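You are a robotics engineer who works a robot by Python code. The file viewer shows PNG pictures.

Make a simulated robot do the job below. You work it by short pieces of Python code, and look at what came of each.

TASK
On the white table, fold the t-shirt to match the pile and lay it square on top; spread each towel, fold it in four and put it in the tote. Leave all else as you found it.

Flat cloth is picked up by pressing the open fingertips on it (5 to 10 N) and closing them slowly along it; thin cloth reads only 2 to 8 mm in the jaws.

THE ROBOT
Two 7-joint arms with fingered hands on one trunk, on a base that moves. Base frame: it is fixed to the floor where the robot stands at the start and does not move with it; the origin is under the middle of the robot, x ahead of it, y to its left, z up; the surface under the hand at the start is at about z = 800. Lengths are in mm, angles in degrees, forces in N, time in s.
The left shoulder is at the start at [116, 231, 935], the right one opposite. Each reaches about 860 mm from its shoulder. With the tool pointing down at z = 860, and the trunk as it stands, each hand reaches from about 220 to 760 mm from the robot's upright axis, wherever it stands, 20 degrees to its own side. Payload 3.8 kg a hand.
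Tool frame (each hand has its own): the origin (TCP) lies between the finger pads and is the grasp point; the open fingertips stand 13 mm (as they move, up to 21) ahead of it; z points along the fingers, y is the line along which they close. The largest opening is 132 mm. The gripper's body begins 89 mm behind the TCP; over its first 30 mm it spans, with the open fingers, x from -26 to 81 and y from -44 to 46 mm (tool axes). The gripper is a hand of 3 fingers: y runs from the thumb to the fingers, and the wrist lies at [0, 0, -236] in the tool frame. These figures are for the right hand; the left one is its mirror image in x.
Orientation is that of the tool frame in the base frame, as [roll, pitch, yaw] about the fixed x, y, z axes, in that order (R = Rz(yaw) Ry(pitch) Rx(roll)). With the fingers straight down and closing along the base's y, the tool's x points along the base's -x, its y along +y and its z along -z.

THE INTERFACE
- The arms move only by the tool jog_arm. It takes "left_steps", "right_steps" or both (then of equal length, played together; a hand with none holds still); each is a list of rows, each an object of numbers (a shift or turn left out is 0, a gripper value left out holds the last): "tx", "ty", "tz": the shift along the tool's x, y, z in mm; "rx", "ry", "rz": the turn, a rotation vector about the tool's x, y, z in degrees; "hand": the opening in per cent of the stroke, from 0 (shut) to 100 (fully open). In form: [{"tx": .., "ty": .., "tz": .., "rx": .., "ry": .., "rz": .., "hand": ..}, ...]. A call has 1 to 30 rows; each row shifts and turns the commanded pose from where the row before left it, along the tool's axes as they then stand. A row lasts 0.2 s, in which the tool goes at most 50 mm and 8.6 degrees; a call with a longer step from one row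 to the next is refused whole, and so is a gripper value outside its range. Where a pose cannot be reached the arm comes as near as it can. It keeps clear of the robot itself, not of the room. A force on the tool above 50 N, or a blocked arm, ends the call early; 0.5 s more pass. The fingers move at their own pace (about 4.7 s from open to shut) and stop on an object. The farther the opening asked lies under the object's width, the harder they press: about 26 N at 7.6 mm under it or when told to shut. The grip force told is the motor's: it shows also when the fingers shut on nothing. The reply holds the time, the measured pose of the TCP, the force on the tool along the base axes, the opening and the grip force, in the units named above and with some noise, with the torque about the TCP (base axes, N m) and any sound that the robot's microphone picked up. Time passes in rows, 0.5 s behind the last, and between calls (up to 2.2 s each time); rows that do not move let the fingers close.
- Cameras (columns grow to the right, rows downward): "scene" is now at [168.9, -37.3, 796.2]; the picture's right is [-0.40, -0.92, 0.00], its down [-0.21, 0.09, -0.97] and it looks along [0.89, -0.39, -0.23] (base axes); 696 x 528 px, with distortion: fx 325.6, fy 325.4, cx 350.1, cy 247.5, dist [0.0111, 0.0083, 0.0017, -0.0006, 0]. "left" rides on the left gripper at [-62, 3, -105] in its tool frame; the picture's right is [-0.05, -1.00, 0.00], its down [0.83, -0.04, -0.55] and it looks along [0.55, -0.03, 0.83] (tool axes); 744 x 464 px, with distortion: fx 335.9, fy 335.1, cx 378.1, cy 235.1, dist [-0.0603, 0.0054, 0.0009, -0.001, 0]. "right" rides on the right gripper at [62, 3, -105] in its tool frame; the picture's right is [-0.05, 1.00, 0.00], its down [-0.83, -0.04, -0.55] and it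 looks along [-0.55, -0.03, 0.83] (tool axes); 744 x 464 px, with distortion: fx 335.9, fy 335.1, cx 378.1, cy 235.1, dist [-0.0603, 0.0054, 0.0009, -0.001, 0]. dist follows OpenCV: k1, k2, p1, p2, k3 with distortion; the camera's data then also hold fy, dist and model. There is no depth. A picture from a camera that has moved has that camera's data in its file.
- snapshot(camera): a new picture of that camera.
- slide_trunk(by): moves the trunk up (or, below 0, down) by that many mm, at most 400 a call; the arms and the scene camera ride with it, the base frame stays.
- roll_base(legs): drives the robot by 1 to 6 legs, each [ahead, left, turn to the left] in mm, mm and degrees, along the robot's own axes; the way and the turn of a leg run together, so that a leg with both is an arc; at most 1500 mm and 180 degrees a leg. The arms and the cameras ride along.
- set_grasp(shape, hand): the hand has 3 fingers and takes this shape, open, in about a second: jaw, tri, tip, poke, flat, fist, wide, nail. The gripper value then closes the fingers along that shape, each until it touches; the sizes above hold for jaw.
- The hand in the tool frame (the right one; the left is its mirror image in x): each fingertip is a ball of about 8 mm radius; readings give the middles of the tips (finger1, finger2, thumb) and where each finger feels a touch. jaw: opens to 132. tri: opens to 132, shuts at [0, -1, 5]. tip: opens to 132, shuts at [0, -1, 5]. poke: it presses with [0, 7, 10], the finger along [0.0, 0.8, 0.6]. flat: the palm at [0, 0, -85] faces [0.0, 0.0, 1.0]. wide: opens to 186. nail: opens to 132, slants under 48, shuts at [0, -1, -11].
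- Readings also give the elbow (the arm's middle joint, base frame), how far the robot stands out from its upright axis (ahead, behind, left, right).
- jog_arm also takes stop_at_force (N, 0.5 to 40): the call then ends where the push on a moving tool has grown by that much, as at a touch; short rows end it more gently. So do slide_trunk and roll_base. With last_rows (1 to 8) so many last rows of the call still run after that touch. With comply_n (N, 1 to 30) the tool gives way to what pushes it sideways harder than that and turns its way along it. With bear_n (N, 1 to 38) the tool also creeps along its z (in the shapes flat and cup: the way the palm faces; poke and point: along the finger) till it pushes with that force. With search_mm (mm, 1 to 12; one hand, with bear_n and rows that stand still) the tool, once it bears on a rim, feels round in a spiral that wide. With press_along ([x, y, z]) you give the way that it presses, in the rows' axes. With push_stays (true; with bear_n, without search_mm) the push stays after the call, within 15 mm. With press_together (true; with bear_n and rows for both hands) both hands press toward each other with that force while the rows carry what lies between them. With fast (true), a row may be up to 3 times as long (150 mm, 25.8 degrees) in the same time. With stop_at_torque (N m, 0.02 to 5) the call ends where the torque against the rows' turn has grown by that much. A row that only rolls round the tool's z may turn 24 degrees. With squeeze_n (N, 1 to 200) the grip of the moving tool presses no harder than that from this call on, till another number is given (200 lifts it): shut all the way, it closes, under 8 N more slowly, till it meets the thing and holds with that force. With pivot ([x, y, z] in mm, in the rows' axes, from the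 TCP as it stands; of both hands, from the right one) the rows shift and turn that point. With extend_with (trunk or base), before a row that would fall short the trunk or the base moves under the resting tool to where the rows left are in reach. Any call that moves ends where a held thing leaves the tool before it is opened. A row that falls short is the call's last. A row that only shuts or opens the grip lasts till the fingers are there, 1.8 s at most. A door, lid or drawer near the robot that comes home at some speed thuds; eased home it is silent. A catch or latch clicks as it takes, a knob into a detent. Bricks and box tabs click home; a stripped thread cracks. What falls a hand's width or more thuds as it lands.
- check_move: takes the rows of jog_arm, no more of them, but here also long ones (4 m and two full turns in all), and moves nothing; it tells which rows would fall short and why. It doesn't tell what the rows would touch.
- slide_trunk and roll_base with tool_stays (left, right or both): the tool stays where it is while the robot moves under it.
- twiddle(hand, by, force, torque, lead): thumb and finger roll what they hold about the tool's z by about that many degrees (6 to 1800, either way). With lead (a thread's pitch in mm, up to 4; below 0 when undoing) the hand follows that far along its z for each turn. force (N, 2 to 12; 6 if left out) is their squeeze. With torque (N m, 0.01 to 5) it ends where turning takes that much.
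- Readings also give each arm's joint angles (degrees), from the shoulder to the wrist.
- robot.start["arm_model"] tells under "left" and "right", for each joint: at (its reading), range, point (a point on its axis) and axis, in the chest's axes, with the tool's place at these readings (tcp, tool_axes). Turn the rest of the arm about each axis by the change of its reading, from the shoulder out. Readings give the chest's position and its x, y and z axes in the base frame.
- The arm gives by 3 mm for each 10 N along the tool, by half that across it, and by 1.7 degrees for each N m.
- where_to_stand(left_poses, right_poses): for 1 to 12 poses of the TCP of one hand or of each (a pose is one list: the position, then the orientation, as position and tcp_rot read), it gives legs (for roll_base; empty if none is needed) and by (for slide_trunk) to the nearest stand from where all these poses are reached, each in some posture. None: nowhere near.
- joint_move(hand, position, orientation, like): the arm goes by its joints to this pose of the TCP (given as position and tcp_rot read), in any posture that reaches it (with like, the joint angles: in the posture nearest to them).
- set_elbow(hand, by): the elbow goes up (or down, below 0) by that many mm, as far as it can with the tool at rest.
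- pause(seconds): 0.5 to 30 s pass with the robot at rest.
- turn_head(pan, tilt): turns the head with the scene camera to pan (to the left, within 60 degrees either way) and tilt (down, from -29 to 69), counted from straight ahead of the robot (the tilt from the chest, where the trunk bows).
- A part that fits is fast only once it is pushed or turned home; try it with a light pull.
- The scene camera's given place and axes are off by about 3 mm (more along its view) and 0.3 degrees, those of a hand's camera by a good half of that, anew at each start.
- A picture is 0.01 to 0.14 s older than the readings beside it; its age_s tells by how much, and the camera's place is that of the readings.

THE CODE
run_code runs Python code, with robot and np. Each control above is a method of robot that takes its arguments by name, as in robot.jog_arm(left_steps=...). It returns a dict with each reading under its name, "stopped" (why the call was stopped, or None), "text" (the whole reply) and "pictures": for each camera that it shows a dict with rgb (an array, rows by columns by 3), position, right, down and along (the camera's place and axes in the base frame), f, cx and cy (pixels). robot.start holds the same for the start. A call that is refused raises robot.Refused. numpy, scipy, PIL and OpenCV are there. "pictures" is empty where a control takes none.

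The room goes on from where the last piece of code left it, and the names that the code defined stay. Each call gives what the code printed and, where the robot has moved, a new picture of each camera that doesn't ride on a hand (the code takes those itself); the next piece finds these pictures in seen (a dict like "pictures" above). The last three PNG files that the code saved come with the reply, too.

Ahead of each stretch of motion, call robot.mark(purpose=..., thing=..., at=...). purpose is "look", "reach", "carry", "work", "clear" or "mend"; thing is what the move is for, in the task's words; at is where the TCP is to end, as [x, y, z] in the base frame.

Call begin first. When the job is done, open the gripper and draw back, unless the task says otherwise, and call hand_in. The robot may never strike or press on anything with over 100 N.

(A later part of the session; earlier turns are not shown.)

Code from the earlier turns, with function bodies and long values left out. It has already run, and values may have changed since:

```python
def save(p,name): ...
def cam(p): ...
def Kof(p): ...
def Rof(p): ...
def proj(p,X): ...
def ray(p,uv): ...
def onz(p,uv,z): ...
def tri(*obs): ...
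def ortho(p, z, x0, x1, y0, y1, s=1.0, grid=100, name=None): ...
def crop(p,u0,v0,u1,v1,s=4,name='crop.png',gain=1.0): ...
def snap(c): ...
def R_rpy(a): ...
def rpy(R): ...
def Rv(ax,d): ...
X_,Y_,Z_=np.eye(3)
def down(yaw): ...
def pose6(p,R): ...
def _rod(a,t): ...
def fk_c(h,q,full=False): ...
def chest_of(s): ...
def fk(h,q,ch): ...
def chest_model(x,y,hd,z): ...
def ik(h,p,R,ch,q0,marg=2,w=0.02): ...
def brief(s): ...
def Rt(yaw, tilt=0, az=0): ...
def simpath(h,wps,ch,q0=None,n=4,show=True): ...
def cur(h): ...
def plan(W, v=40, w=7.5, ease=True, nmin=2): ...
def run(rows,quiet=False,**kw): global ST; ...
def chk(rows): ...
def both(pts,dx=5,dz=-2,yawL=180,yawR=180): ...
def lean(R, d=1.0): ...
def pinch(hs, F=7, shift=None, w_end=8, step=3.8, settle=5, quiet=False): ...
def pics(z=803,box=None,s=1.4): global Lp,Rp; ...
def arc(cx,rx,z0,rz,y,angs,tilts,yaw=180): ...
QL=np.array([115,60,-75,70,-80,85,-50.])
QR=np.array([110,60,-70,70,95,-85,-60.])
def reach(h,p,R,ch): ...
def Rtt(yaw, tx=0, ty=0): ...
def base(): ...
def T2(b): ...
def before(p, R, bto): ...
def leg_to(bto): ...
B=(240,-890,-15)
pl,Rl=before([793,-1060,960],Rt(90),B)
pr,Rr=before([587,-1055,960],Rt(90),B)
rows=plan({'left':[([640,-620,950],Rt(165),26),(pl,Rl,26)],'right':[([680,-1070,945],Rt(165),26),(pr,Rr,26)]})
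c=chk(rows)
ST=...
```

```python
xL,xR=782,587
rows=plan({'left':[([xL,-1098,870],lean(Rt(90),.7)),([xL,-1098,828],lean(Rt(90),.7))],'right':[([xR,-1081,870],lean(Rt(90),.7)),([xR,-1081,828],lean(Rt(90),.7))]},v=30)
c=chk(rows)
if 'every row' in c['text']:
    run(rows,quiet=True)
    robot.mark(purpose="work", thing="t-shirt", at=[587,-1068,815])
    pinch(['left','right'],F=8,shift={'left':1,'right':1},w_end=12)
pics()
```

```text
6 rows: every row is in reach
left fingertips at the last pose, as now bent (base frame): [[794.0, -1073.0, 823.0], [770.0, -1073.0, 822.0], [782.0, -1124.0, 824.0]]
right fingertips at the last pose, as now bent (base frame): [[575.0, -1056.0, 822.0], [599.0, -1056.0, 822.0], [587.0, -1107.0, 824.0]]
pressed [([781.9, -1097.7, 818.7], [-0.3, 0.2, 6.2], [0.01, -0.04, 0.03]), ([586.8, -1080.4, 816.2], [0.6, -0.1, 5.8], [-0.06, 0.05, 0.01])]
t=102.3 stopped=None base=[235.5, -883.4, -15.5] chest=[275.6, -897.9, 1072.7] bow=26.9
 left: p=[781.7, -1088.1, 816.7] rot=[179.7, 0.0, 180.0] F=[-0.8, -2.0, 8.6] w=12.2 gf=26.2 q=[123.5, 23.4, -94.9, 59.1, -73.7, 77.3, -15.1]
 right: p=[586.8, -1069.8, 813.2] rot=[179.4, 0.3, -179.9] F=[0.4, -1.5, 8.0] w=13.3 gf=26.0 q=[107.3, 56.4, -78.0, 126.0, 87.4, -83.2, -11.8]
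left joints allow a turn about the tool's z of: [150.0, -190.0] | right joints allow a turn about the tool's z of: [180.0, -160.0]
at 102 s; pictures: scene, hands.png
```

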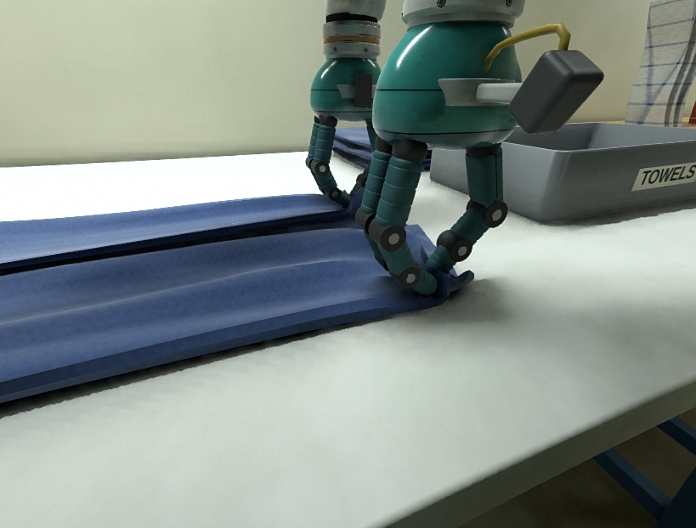

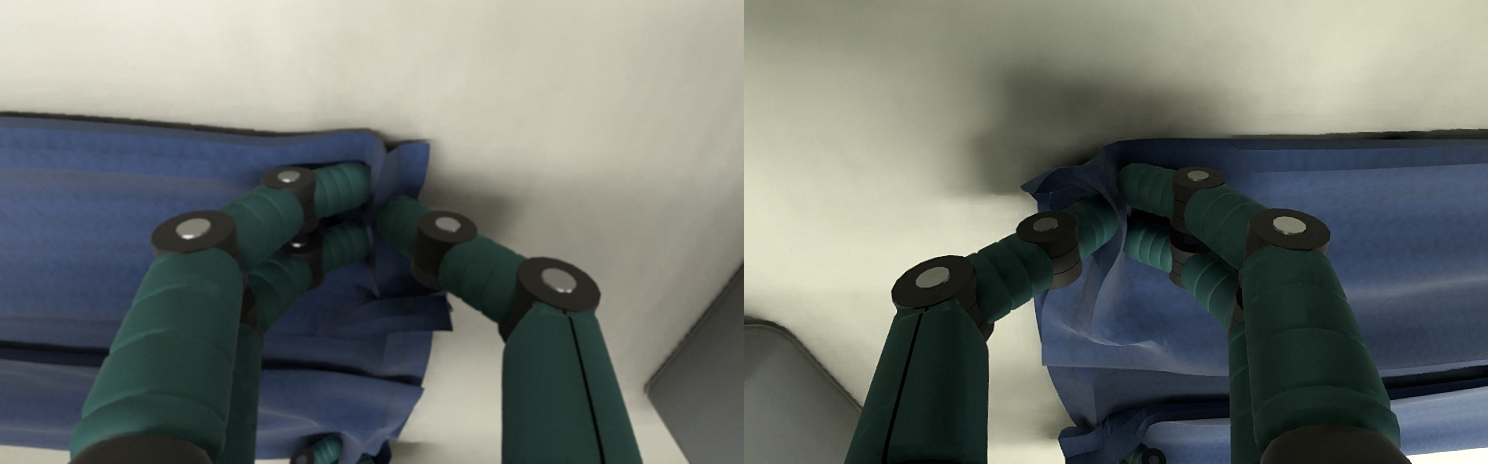

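```python
robot.mark(purpose="work", thing="t-shirt", at=[587,-462,835])
def hem(pts): return {'left':[([xL,y-9*k,z],Rtt(90,0,t)) for y,z,t,k in pts],'right':[([xR,y+9*k,z-2],Rtt(90,0,t)) for y,z,t,k in pts]}
rows=plan(hem([(-1070,860,0,1),(-1030,950,-3,.9),(-950,1035,-6,.6)]),v=25)
c=chk(rows)
if 'every row' in c['text']: run(rows)
pics()
```

```text
12 rows: every row is in reach
left fingertips at the last pose, as now bent (base frame): [[794.0, -945.0, 1028.0], [770.0, -947.0, 1028.0], [782.0, -964.0, 1032.0]]
right fingertips at the last pose, as now bent (base frame): [[576.0, -936.0, 1026.0], [600.0, -936.0, 1026.0], [588.0, -952.0, 1031.0]]
t=105.3 stopped=None base=[235.5, -883.5, -15.5] chest=[276.5, -898.1, 1072.7] bow=26.9
 left: p=[781.9, -954.8, 1031.3] rot=[-174.6, -0.2, 179.9] F=[-0.4, -0.2, -0.1] w=10.4 gf=26.6 q=[138.1, 54.8, -86.7, 83.1, -63.6, 90.4, -16.4]
 right: p=[588.3, -944.6, 1030.3] rot=[-174.3, -0.4, 179.7] F=[0.7, 0.5, -0.6] w=8.6 gf=26.1 q=[139.9, 36.2, -70.6, 103.2, 117.0, -99.8, -4.7]
left joints allow a turn about the tool's z of: [160.0, -210.0] | right joints allow a turn about the tool's z of: [190.0, -170.0]
at 106 s; pictures: scene, hands.png
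```

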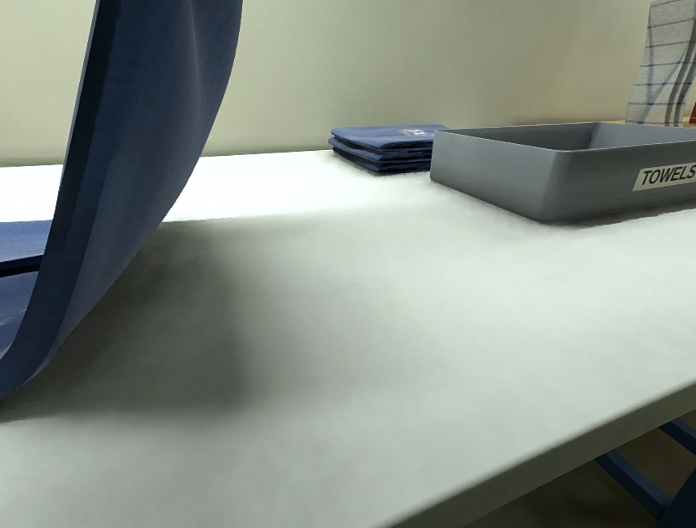

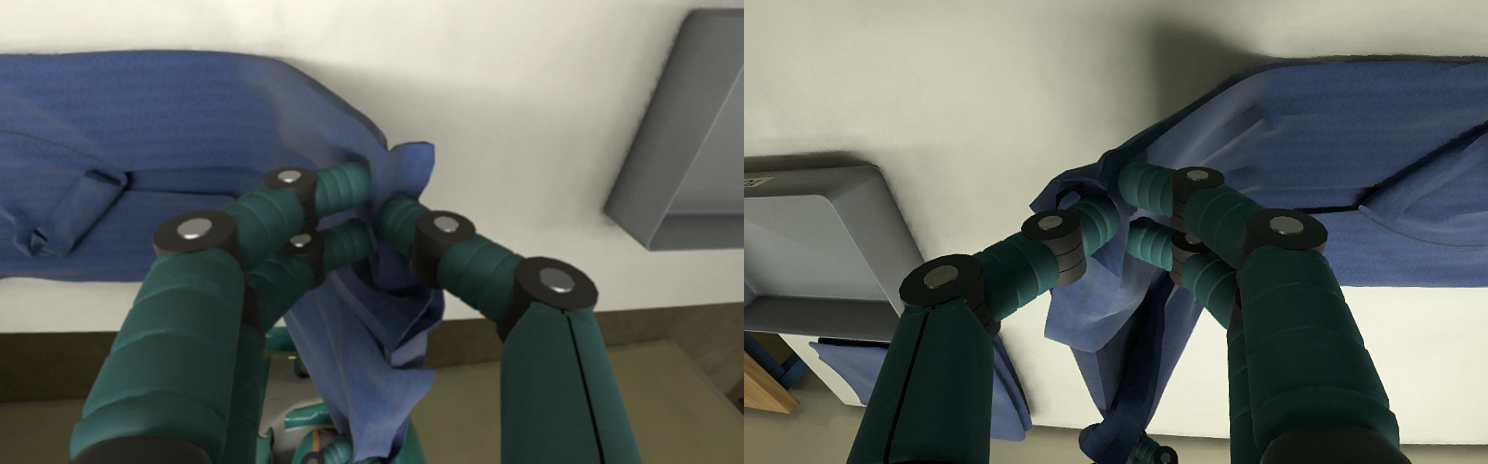

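```python
b=base()
ST=robot.roll_base(legs=[leg_to((b[0],b[1]+350,b[2]))]);brief(ST)
rows=plan(hem([(-535,965,-14,-.5),(-490,880,-20,-.9)]),v=22)
c=chk(rows)
if 'every row' in c['text']: run(rows)
pics(812,(500,900,-950,-300))
```

```text
t=109.6 stopped=None base=[235.3, -536.3, -15.1] chest=[276.8, -544.7, 1072.8] bow=26.9
 left: p=[782.4, -600.1, 1031.1] rot=[-174.6, -0.2, -179.9] F=[-0.3, -0.5, -0.1] w=10.4 gf=26.1 q=[138.1, 54.8, -86.7, 83.1, -63.6, 90.4, -16.4]
 right: p=[588.4, -590.3, 1030.1] rot=[-174.3, -0.4, 179.9] F=[0.4, 0.3, -0.4] w=8.6 gf=26.2 q=[139.8, 36.3, -70.6, 103.3, 116.9, -99.8, -4.7]

10 rows: every row is in reach
left fingertips at the last pose, as now bent (base frame): [[794.0, -474.0, 873.0], [770.0, -476.0, 874.0], [782.0, -490.0, 882.0]]
right fingertips at the last pose, as now bent (base frame): [[575.0, -491.0, 871.0], [599.0, -490.0, 871.0], [587.0, -505.0, 879.0]]
t=112.1 stopped=None base=[235.4, -536.2, -15.1] chest=[276.7, -544.8, 1072.9] bow=26.9
 left: p=[782.2, -481.7, 880.2] rot=[-159.9, 0.0, -179.8] F=[-0.5, -0.6, 0.1] w=9.8 gf=25.6 q=[116.5, 82.9, -88.9, 109.8, -70.5, 61.2, -26.6]
 right: p=[586.7, -498.1, 877.4] rot=[-160.3, 0.2, 179.9] F=[0.1, -0.2, -0.6] w=8.6 gf=26.1 q=[136.6, 7.1, -86.0, 87.7, 106.4, -95.9, 1.8]
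left joints allow a turn about the tool's z of: [140.0, -200.0] | right joints allow a turn about the tool's z of: [190.0, -170.0]
at 113 s; pictures: scene, hands.png, oL.png, oR.png
```

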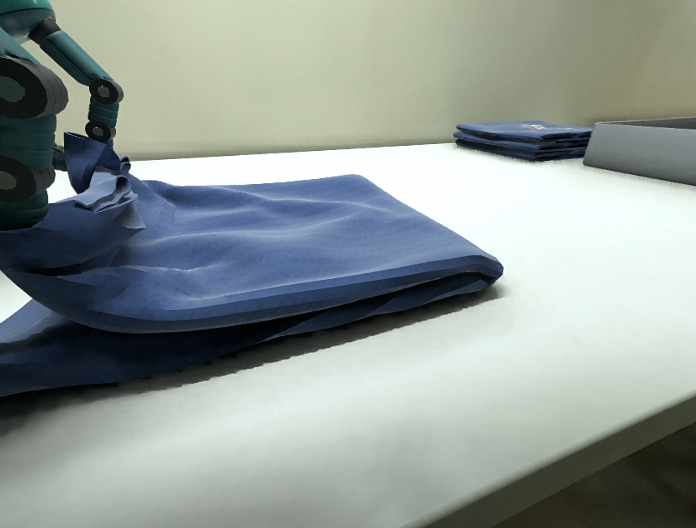

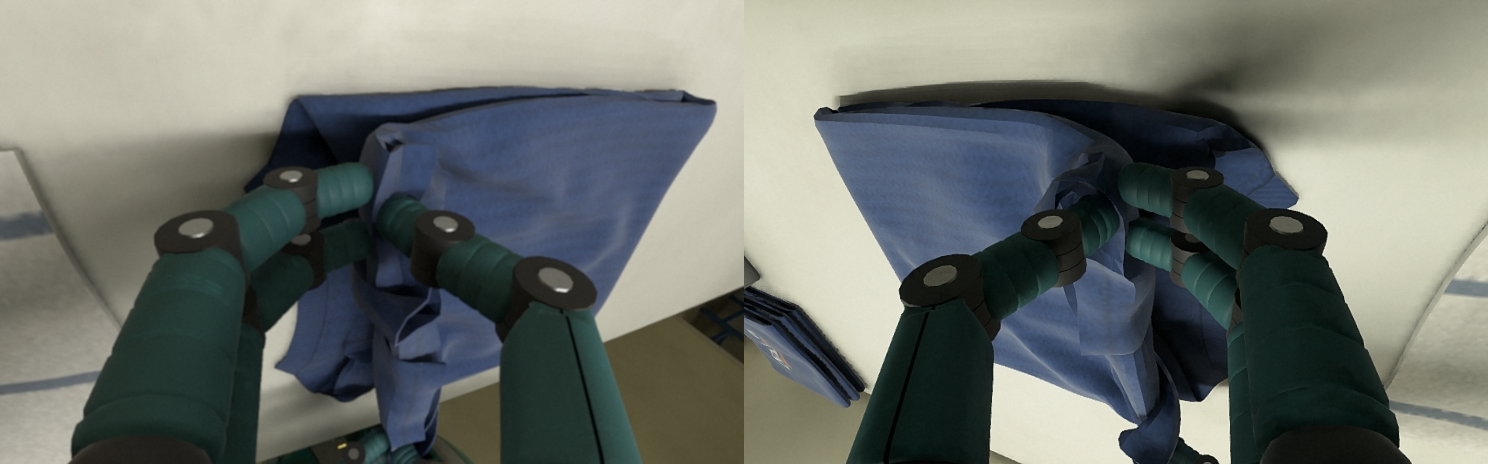

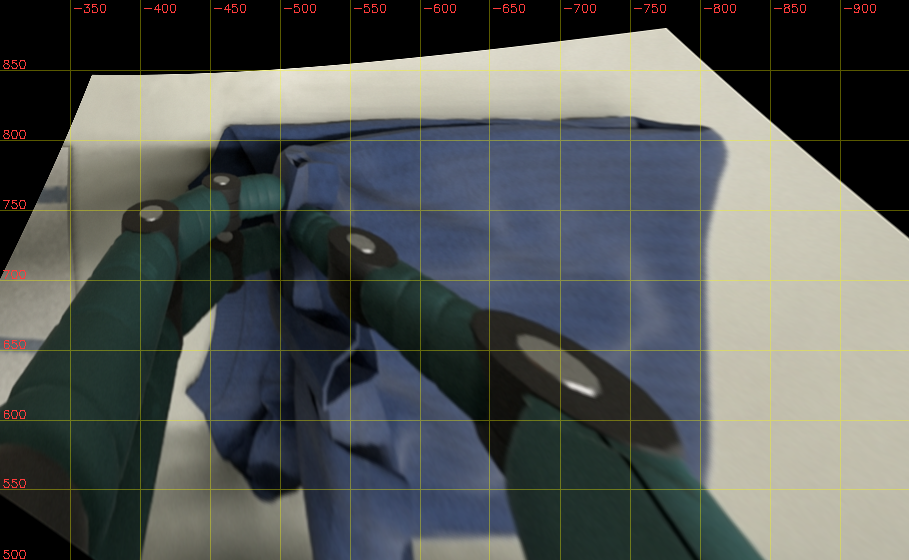

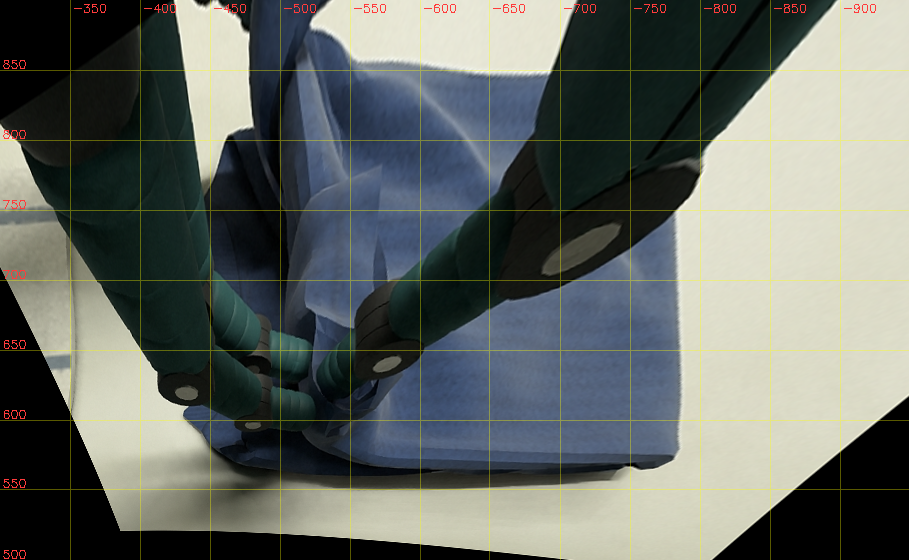

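```python
S5=seen['scene']
print(tri((Rp,(71,115)),(S5,(502,266))),tri((Lp,(716,103)),(S5,(358,176))))
print(tri((Rp,(554,198)),(Lp,(275,365))))
print(onz(Rp,[(554,198)],806),onz(Lp,[(275,365),(245,192)],806))
rows=plan(hem([(-464,842,-26,-.9)]),v=12)
c=chk(rows)
if 'every row' in c['text']: run(rows)
pics(815,(500,900,-950,-300))
```

```text
(array([ 568.9, -762.3,  822.1]), [2.890289342470958, 2.7110913258999303]) (array([ 813.6, -749.3,  838.1]), [1.1024346925907043, 0.48800856484129657])
(array([ 608.1, -431. ,  802. ]), [3.9396159066909853, 2.5446780571583774])
[[ 606.2 -429.8  806. ]] [[ 614.  -433.1  806. ]
 [ 761.9 -434.6  806. ]]
5 rows: every row is in reach
left fingertips at the last pose, as now bent (base frame): [[794.0, -450.0, 835.0], [770.0, -451.0, 835.0], [782.0, -464.0, 845.0]]
right fingertips at the last pose, as now bent (base frame): [[575.0, -466.0, 833.0], [599.0, -466.0, 833.0], [587.0, -479.0, 843.0]]
t=114.4 stopped=None base=[235.4, -536.2, -15.1] chest=[276.7, -544.8, 1072.9] bow=26.9
 left: p=[781.5, -456.2, 842.2] rot=[-154.3, -0.1, 179.7] F=[-0.4, -1.1, 0.4] w=9.8 gf=26.2 q=[108.3, 88.0, -88.9, 111.0, -68.4, 52.1, -36.1]
 right: p=[586.9, -472.6, 840.8] rot=[-153.9, -0.2, -179.8] F=[0.3, -0.3, -0.8] w=8.6 gf=26.0 q=[135.3, -4.1, -89.9, 75.0, 105.2, -99.2, -1.1]
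left joints allow a turn about the tool's z of: [140.0, -210.0] | right joints allow a turn about the tool's z of: [190.0, -170.0]
at 114 s; pictures: scene, hands.png, oL.png, oR.png
```

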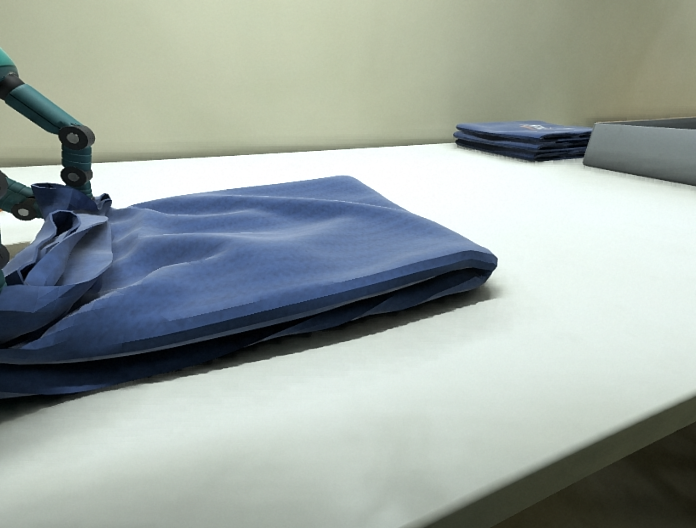

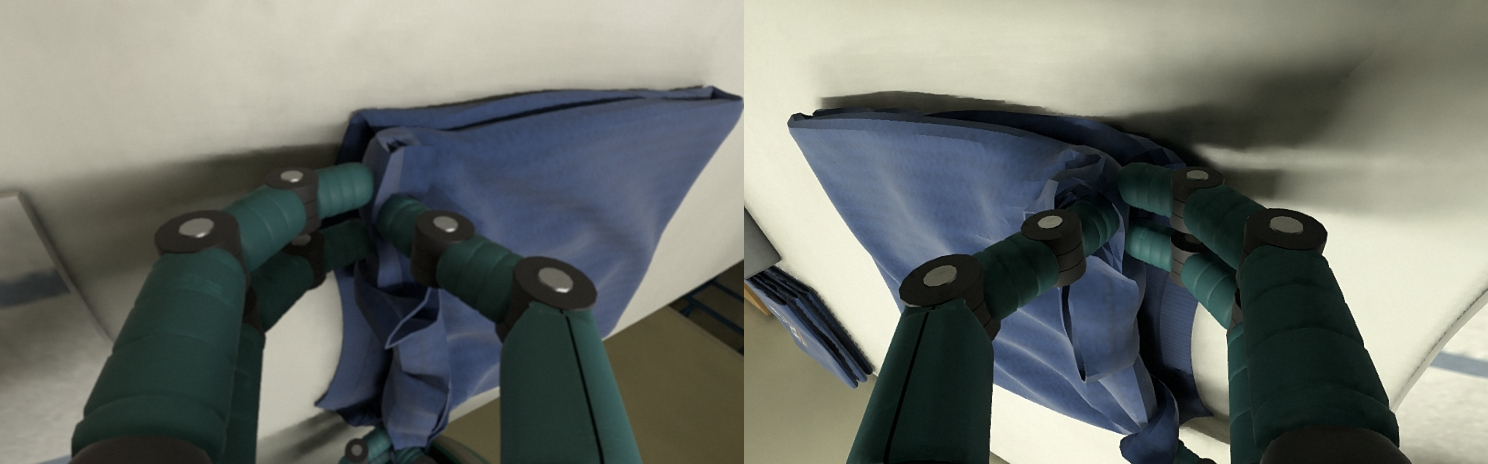

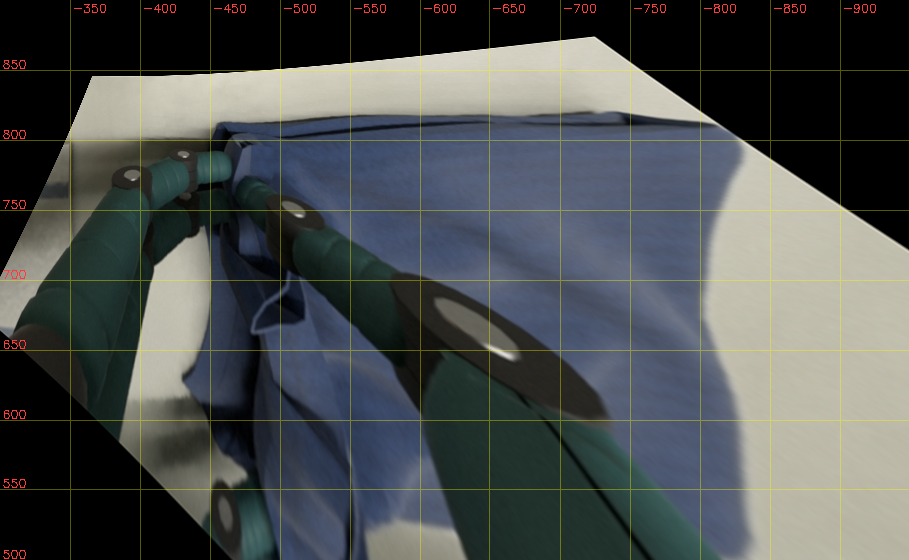

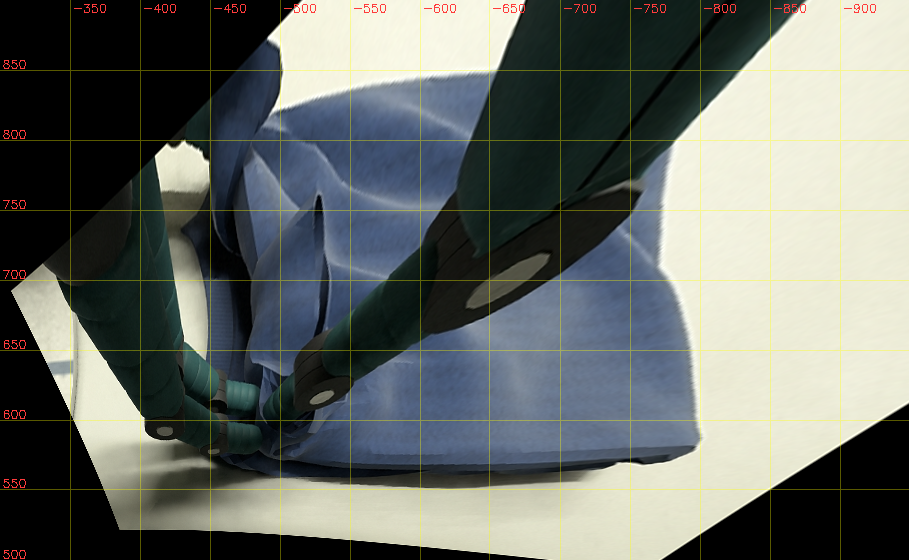

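```python
robot.mark(purpose="mend", thing="t-shirt", at=[587,-505,842])
rows=plan(hem([(-530,930,-20,-.8),(-650,1035,-12,-.3),(-790,1062,-8,0)]),v=35)
c=chk(rows)
if 'every row' in c['text']: run(rows)
pics(808,(500,900,-950,-300))
```

```text
14 rows: every row is in reach
left fingertips at the last pose, as now bent (base frame): [[795.0, -781.0, 1058.0], [771.0, -782.0, 1058.0], [783.0, -797.0, 1063.0]]
right fingertips at the last pose, as now bent (base frame): [[575.0, -781.0, 1055.0], [599.0, -781.0, 1055.0], [587.0, -796.0, 1060.0]]
t=117.8 stopped=None base=[235.4, -536.1, -15.1] chest=[276.3, -544.7, 1073.8] bow=26.8
 left: p=[782.8, -788.8, 1063.2] rot=[-171.6, 0.2, -179.8] F=[-0.3, -0.2, -0.2] w=9.4 gf=26.0 q=[142.9, 13.8, -86.0, 25.8, -63.2, 97.4, -29.5]
 right: p=[587.0, -789.0, 1060.2] rot=[-171.7, -0.1, 179.9] F=[0.3, 0.2, -0.6] w=8.6 gf=26.1 q=[141.2, 68.8, -77.3, 114.1, 119.2, -104.2, -27.2]
left joints allow a turn about the tool's z of: [140.0, -200.0] | right joints allow a turn about the tool's z of: [210.0, -150.0]
at 118 s; pictures: scene, hands.png, oL.png, oR.png
```

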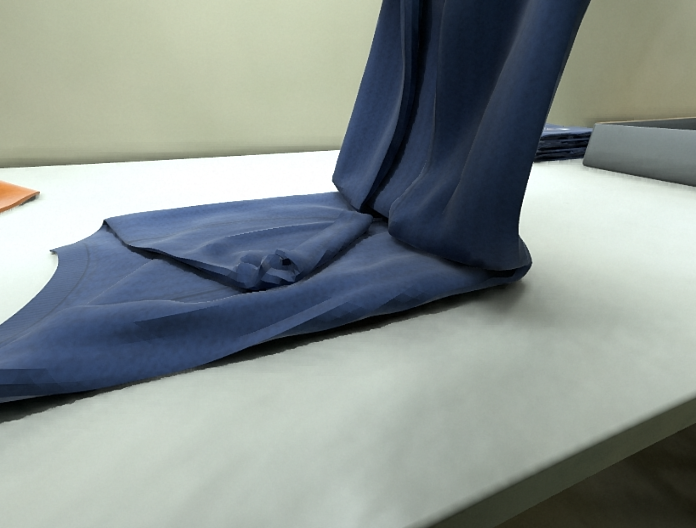

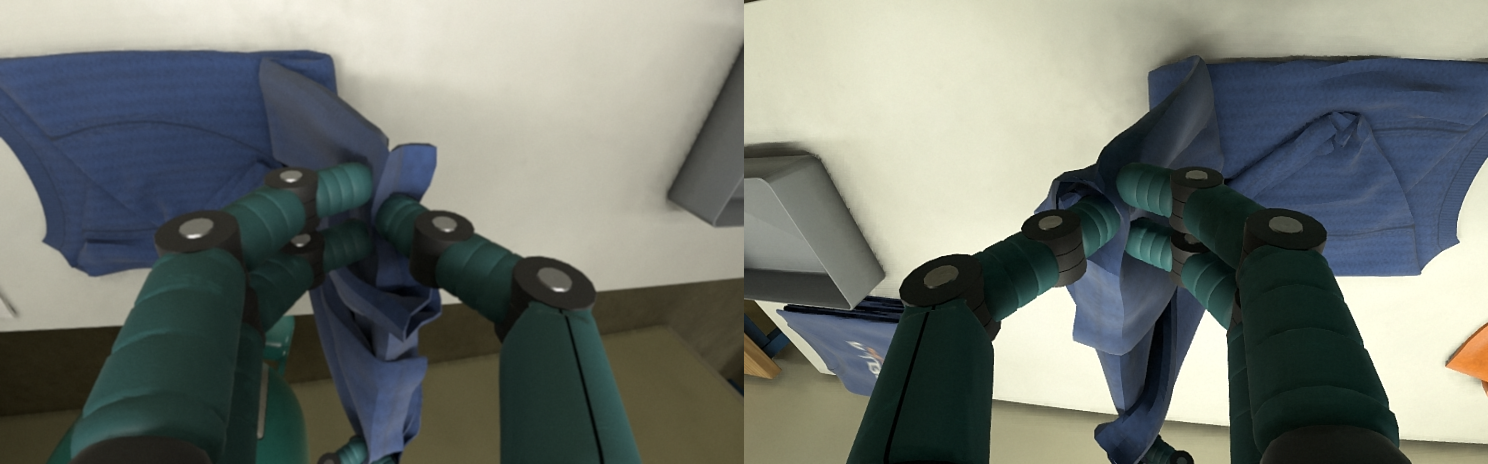

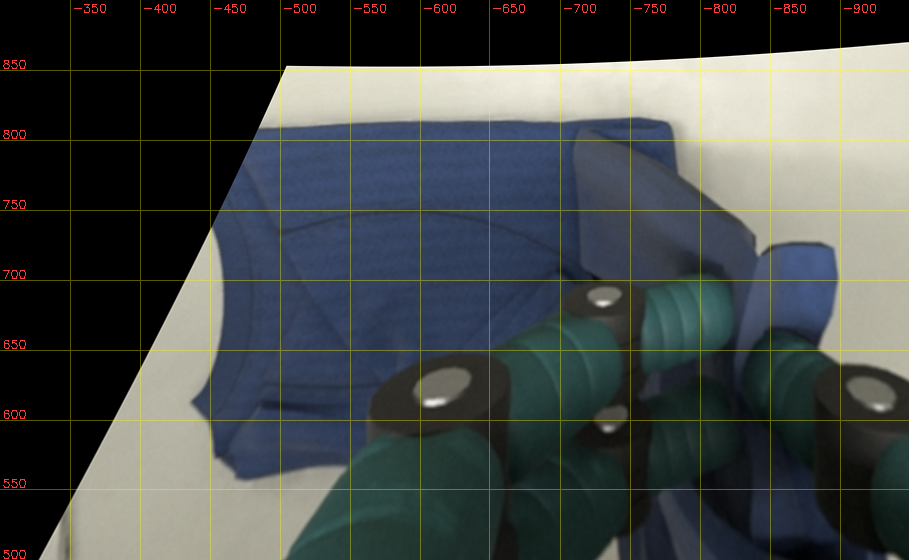

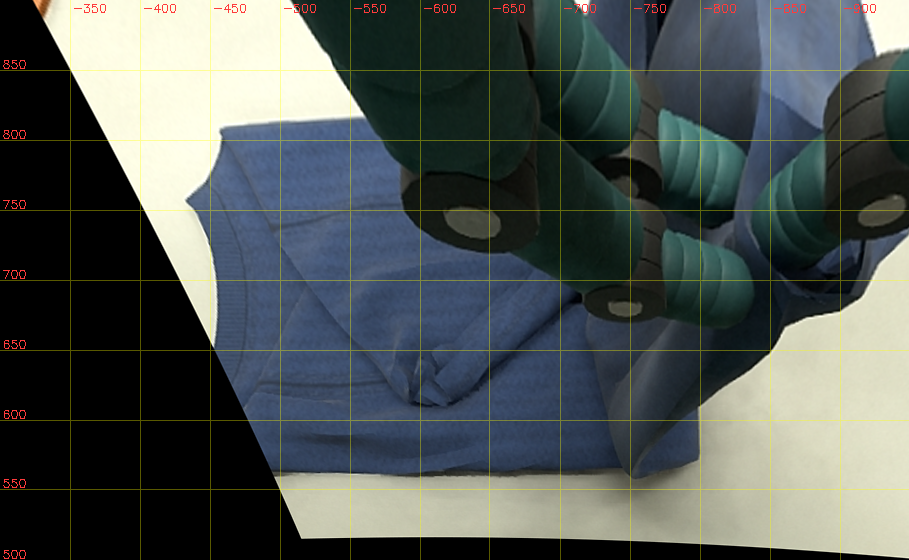

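```python
rows=plan(hem([(-690,990,-14,-.1),(-590,905,-21,-.3),(-520,845,-26,-.4)]),v=28)
c=chk(rows)
if 'every row' in c['text']: run(rows)
pics(818,(500,900,-950,-300))
```

```text
14 rows: every row is in reach
left fingertips at the last pose, as now bent (base frame): [[794.0, -510.0, 839.0], [770.0, -511.0, 839.0], [782.0, -524.0, 849.0]]
right fingertips at the last pose, as now bent (base frame): [[575.0, -517.0, 836.0], [599.0, -517.0, 836.0], [587.0, -530.0, 846.0]]
t=121.8 stopped=None base=[235.4, -536.2, -15.1] chest=[276.3, -545.2, 1073.5] bow=26.8
 left: p=[781.3, -516.0, 845.3] rot=[-154.2, -0.2, 179.9] F=[-0.4, -0.6, 0.3] w=9.3 gf=25.9 q=[109.7, 79.2, -87.2, 109.1, -72.6, 52.4, -26.6]
 right: p=[587.1, -523.6, 844.0] rot=[-154.2, 0.1, -179.8] F=[0.3, -0.6, -1.3] w=8.3 gf=25.9 q=[137.1, 5.2, -93.7, 87.8, 107.4, -94.0, 1.1]
left joints allow a turn about the tool's z of: [140.0, -230.0] | right joints allow a turn about the tool's z of: [190.0, -170.0]
at 122 s; pictures: scene, hands.png, oL.png, oR.png
```

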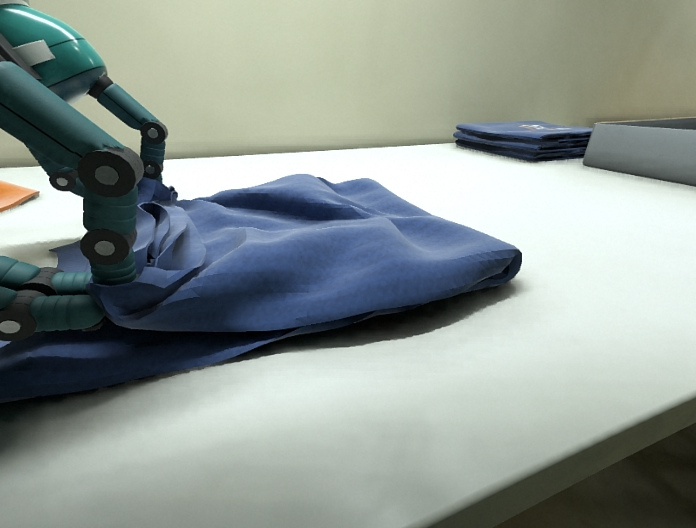

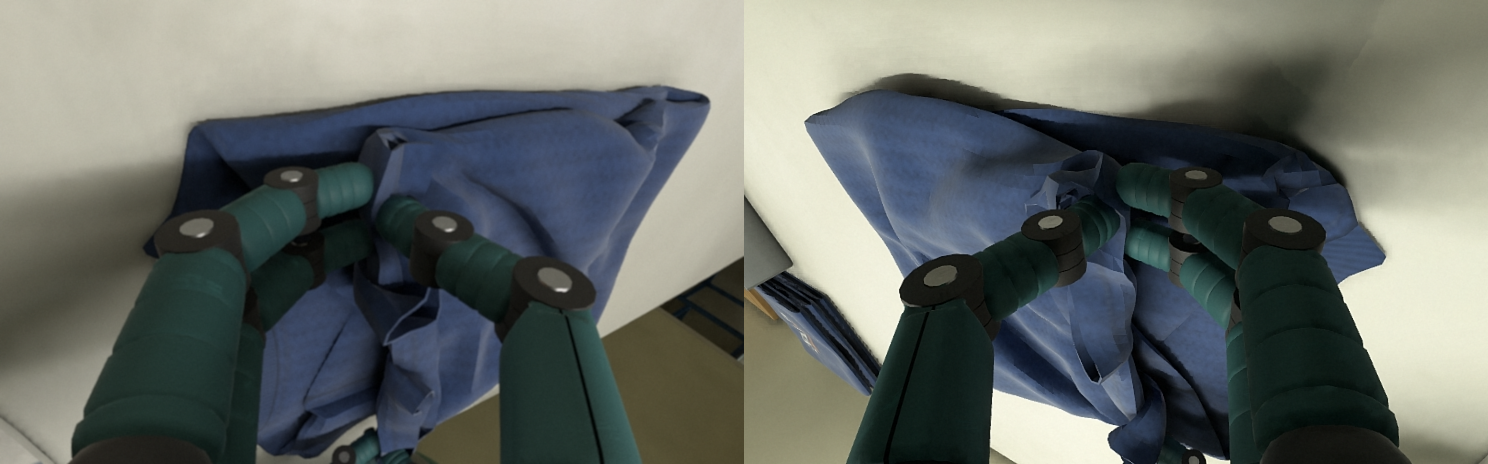

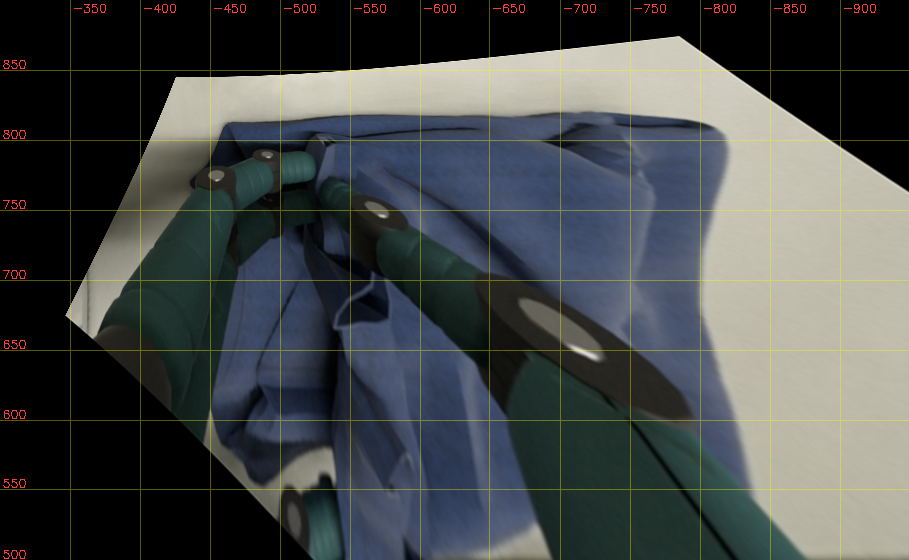

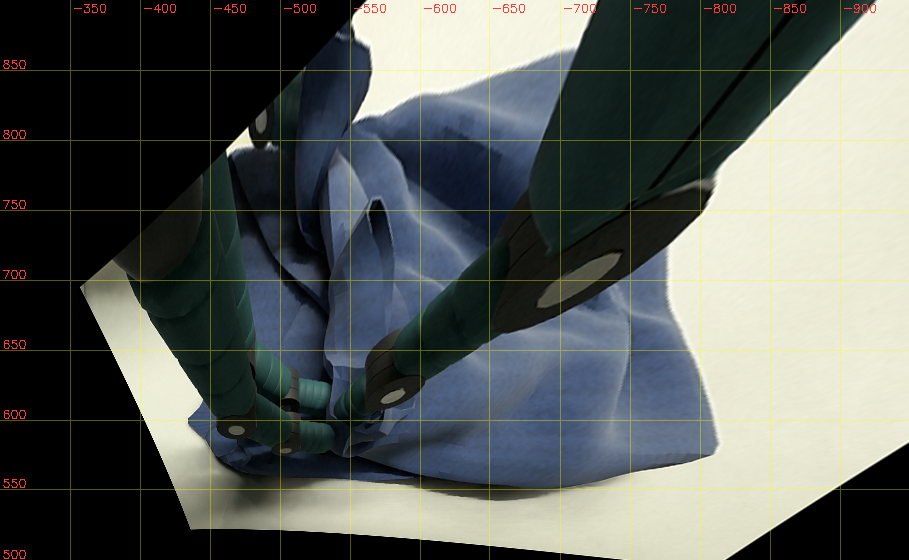

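```python
S5=seen['scene']
print(tri((Rp,(62,120)),(S5,(521,253))),tri((Lp,(710,100)),(S5,(368,179))))
rows=plan({'left':[([786,-484,845],Rtt(90,0,-26))],'right':[([587,-493,845],Rtt(90,0,-26))]},v=10)
run(rows)
pics(818,(500,900,-950,-300))
```

```text
(array([ 570.8, -780.2,  828.9]), [3.4750332212327972, 3.038915690462219]) (array([ 814.2, -764. ,  833.5]), [1.0381842532222278, 0.42790212515107423])
t=123.1 stopped=None base=[235.4, -536.2, -15.1] chest=[276.1, -544.9, 1073.5] bow=26.8
 left: p=[786.3, -484.7, 845.3] rot=[-153.9, 0.2, 179.9] F=[-0.7, -0.9, 0.2] w=9.3 gf=26.0 q=[109.5, 83.7, -88.7, 109.6, -70.0, 51.8, -32.2]
 right: p=[586.8, -492.2, 845.4] rot=[-154.1, 0.1, 179.7] F=[0.3, -0.5, -1.3] w=8.3 gf=26.0 q=[137.6, -0.2, -92.5, 80.3, 108.1, -95.8, -0.1]
left joints allow a turn about the tool's z of: [140.0, -210.0] | right joints allow a turn about the tool's z of: [190.0, -170.0]
at 123 s; pictures: scene, hands.png, oL.png, oR.png
```

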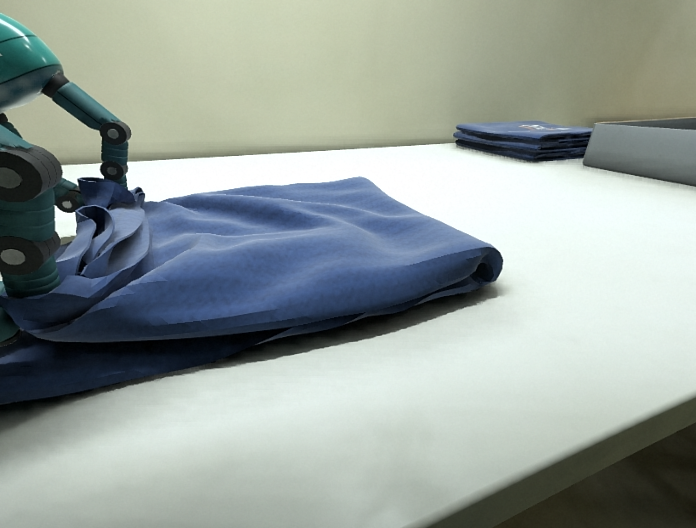

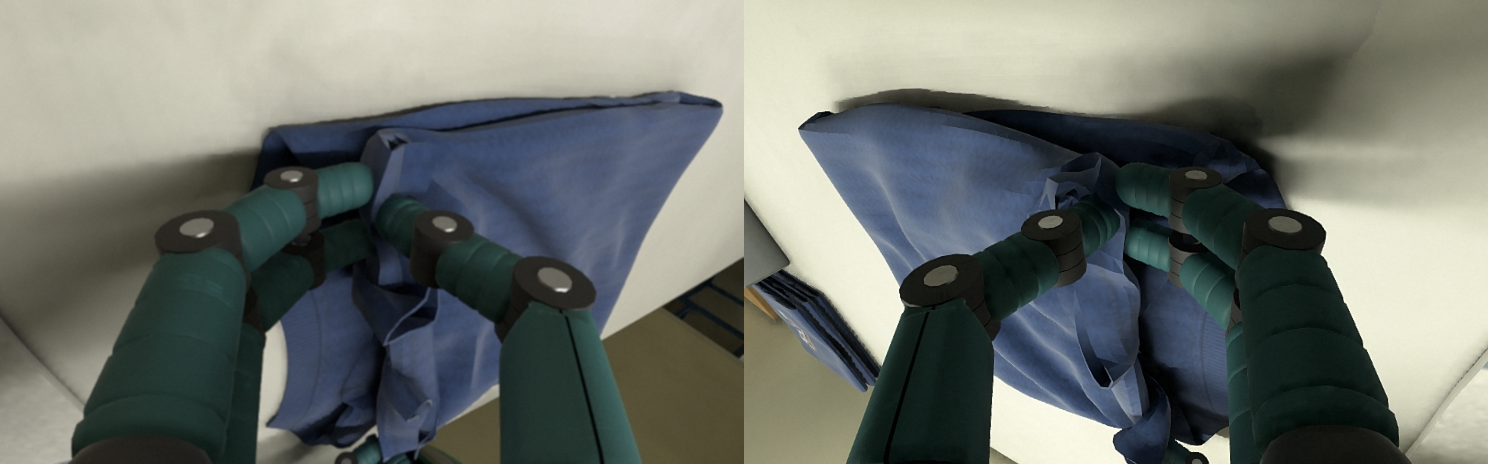

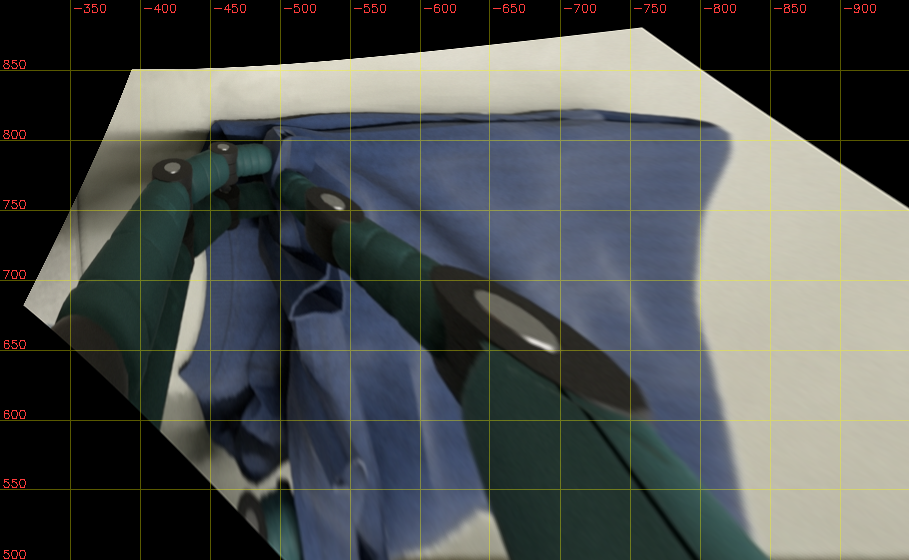

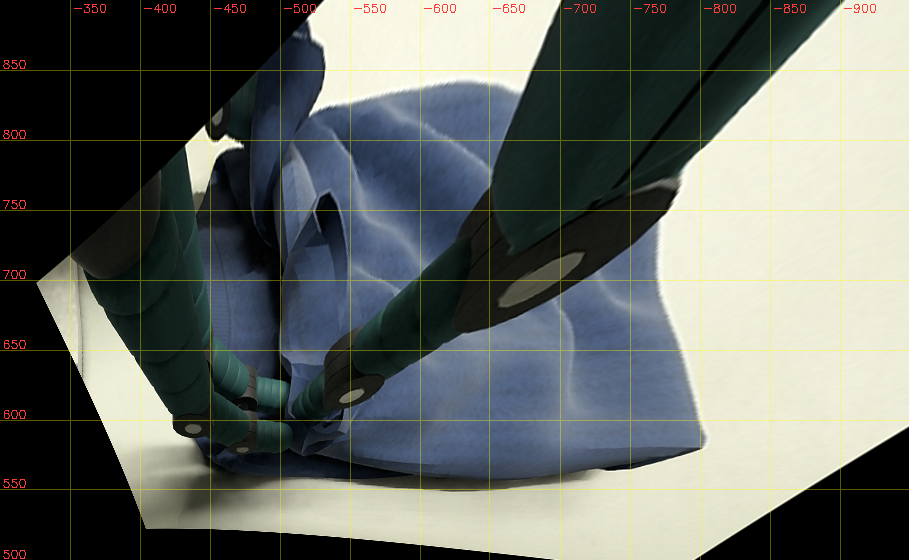

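```python
robot.mark(purpose="clear", thing="t-shirt", at=[587,-420,900])
op=[{'hand':26.,'tz':-3},{'tz':-2},{},{}]
run({'left':op,'right':op},quiet=True)
rows=plan({'left':[([786,-455,843],Rtt(90,0,-14)),([786,-410,845],Rtt(90,0,-8)),([786,-420,910],Rtt(90,0,-4))],'right':[([587,-462,841],Rtt(90,0,-14)),([587,-415,843],Rtt(90,0,-8)),([587,-425,910],Rtt(90,0,-4))]},v=16)
c=chk(rows)
if 'every row' in c['text']: run(rows)
pics(820,(500,900,-950,-300))
```

```text
11 rows: every row is in reach
left fingertips at the last pose, as now bent (base frame): [[798.0, -395.0, 902.0], [774.0, -396.0, 902.0], [786.0, -447.0, 907.0]]
right fingertips at the last pose, as now bent (base frame): [[575.0, -400.0, 903.0], [599.0, -400.0, 903.0], [587.0, -451.0, 908.0]]
t=127.4 stopped=None base=[235.4, -536.2, -15.1] chest=[277.0, -545.0, 1071.9] bow=27.0
 left: p=[786.3, -419.9, 909.6] rot=[-175.9, -0.3, -179.9] F=[-0.2, -0.1, 0.0] w=33.3 gf=0.0 q=[123.6, 83.1, -90.3, 107.4, -73.0, 80.1, -25.6]
 right: p=[586.8, -424.7, 910.8] rot=[-175.6, 0.0, -180.0] F=[0.3, 0.3, 0.0] w=33.4 gf=0.0 q=[139.0, 6.6, -80.0, 83.9, 107.9, -87.0, 0.5]
left joints allow a turn about the tool's z of: [140.0, -200.0] | right joints allow a turn about the tool's z of: [190.0, -170.0]
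at 127 s; pictures: scene, hands.png, oL.png, oR.png
```

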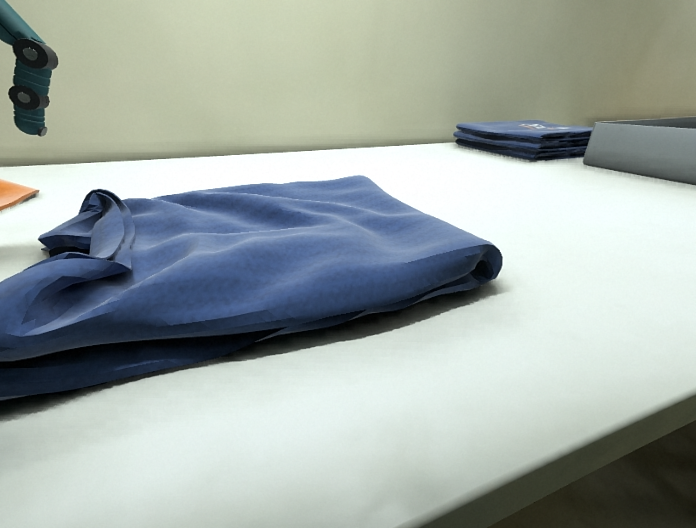

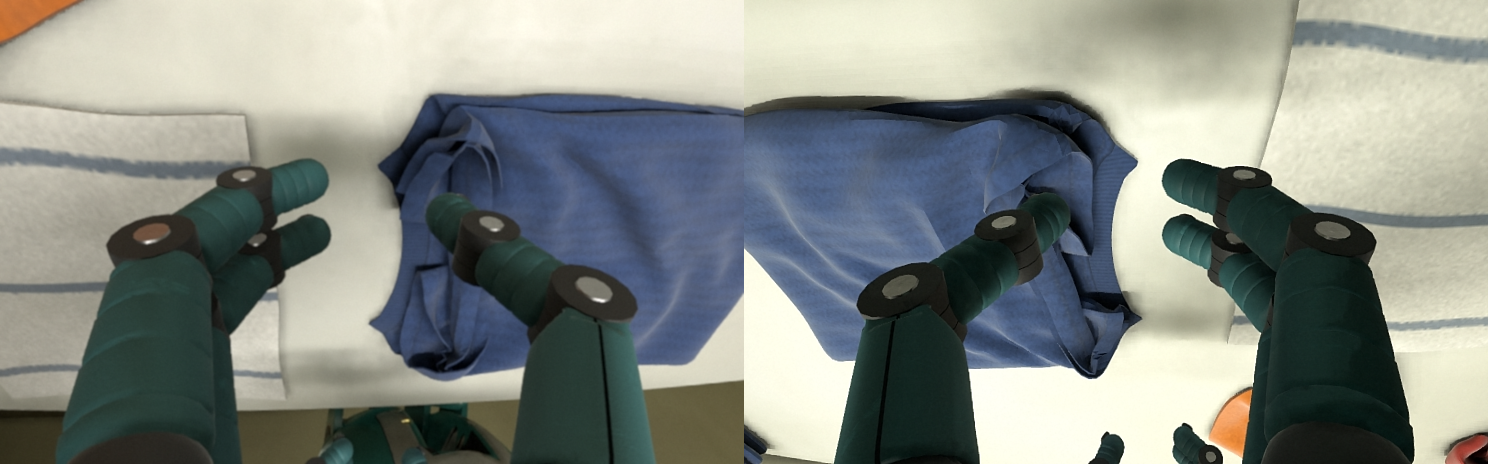

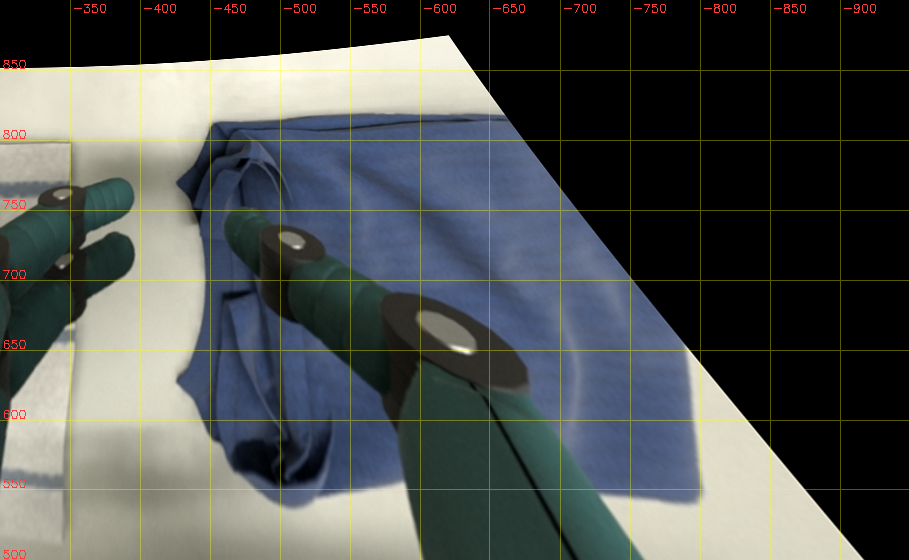

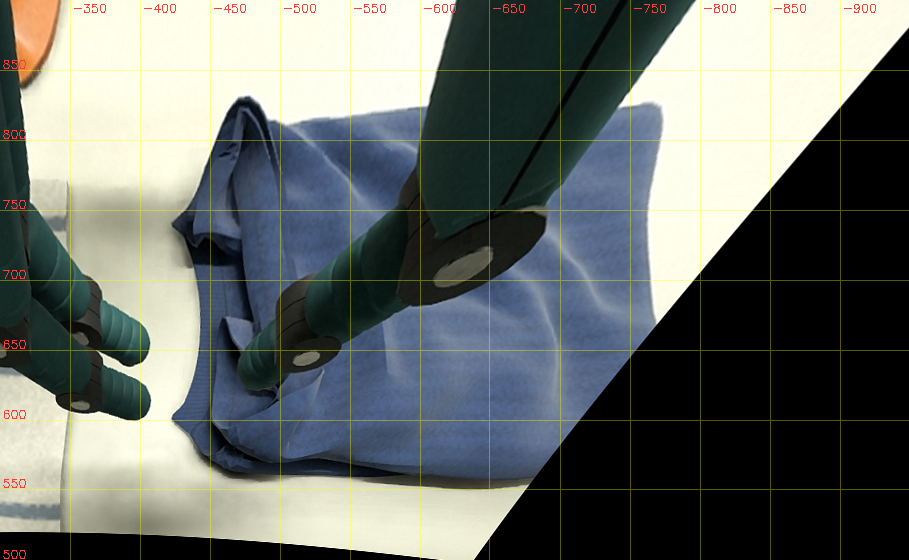

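```python
def mint(h,p,ty,ch,rng=range(0,75,5),elb=25):
    for tx in rng:
        q,e=reach(h,p,Rtt(90,tx,ty),ch)
        if e<1 and q[3]>elb: return tx
    return None
for hd in (-15,-25):
  for by in (-1050,-1150,-1250,-1350,-1450):
    ch=chest_model(350,by,hd,1074);out=[]
    for (y,z,ty) in ((-1540,1235,-10),(-1400,1090,-20),(-1290,980,-25),(-1195,895,-25)):
        out.append((mint('left',[1157,y,z],ty,ch),mint('right',[969,y,z],ty,ch)))
    print(hd,by,out)
print(robot.where_to_stand(left_poses=[pose6([1157,-1540,1235],Rtt(90,40,-10))],right_poses=[pose6([969,-1540,1235],Rtt(90,30,-10))])['text'])
print(robot.where_to_stand(left_poses=[pose6([1157,-1195,895],Rtt(90,15,-25))],right_poses=[pose6([969,-1195,895],Rtt(90,15,-25))])['text'])
```

```text
-15 -1050 [(None, 35), (None, 5), (50, 0), (25, 5)]
-15 -1150 [(None, 30), (70, 10), (30, 10), (20, 15)]
-15 -1250 [(None, 25), (40, 15), (20, 20), (15, 30)]
-15 -1350 [(None, 25), (30, 25), (15, 35), (15, 60)]
-15 -1450 [(55, 35), (25, 35), (15, 55), (15, None)]
-25 -1050 [(None, 45), (None, 15), (30, 10), (15, 15)]
-25 -1150 [(None, 35), (45, 20), (15, 20), (10, 25)]
-25 -1250 [(None, 35), (30, 25), (10, 30), (5, 45)]
-25 -1350 [(60, 35), (20, 30), (5, 45), (5, None)]
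-25 -1450 [(45, 40), (15, 45), (10, None), (10, None)]
legs: None
by: None
legs: None
by: None
at 127 s; pictures: scene
```

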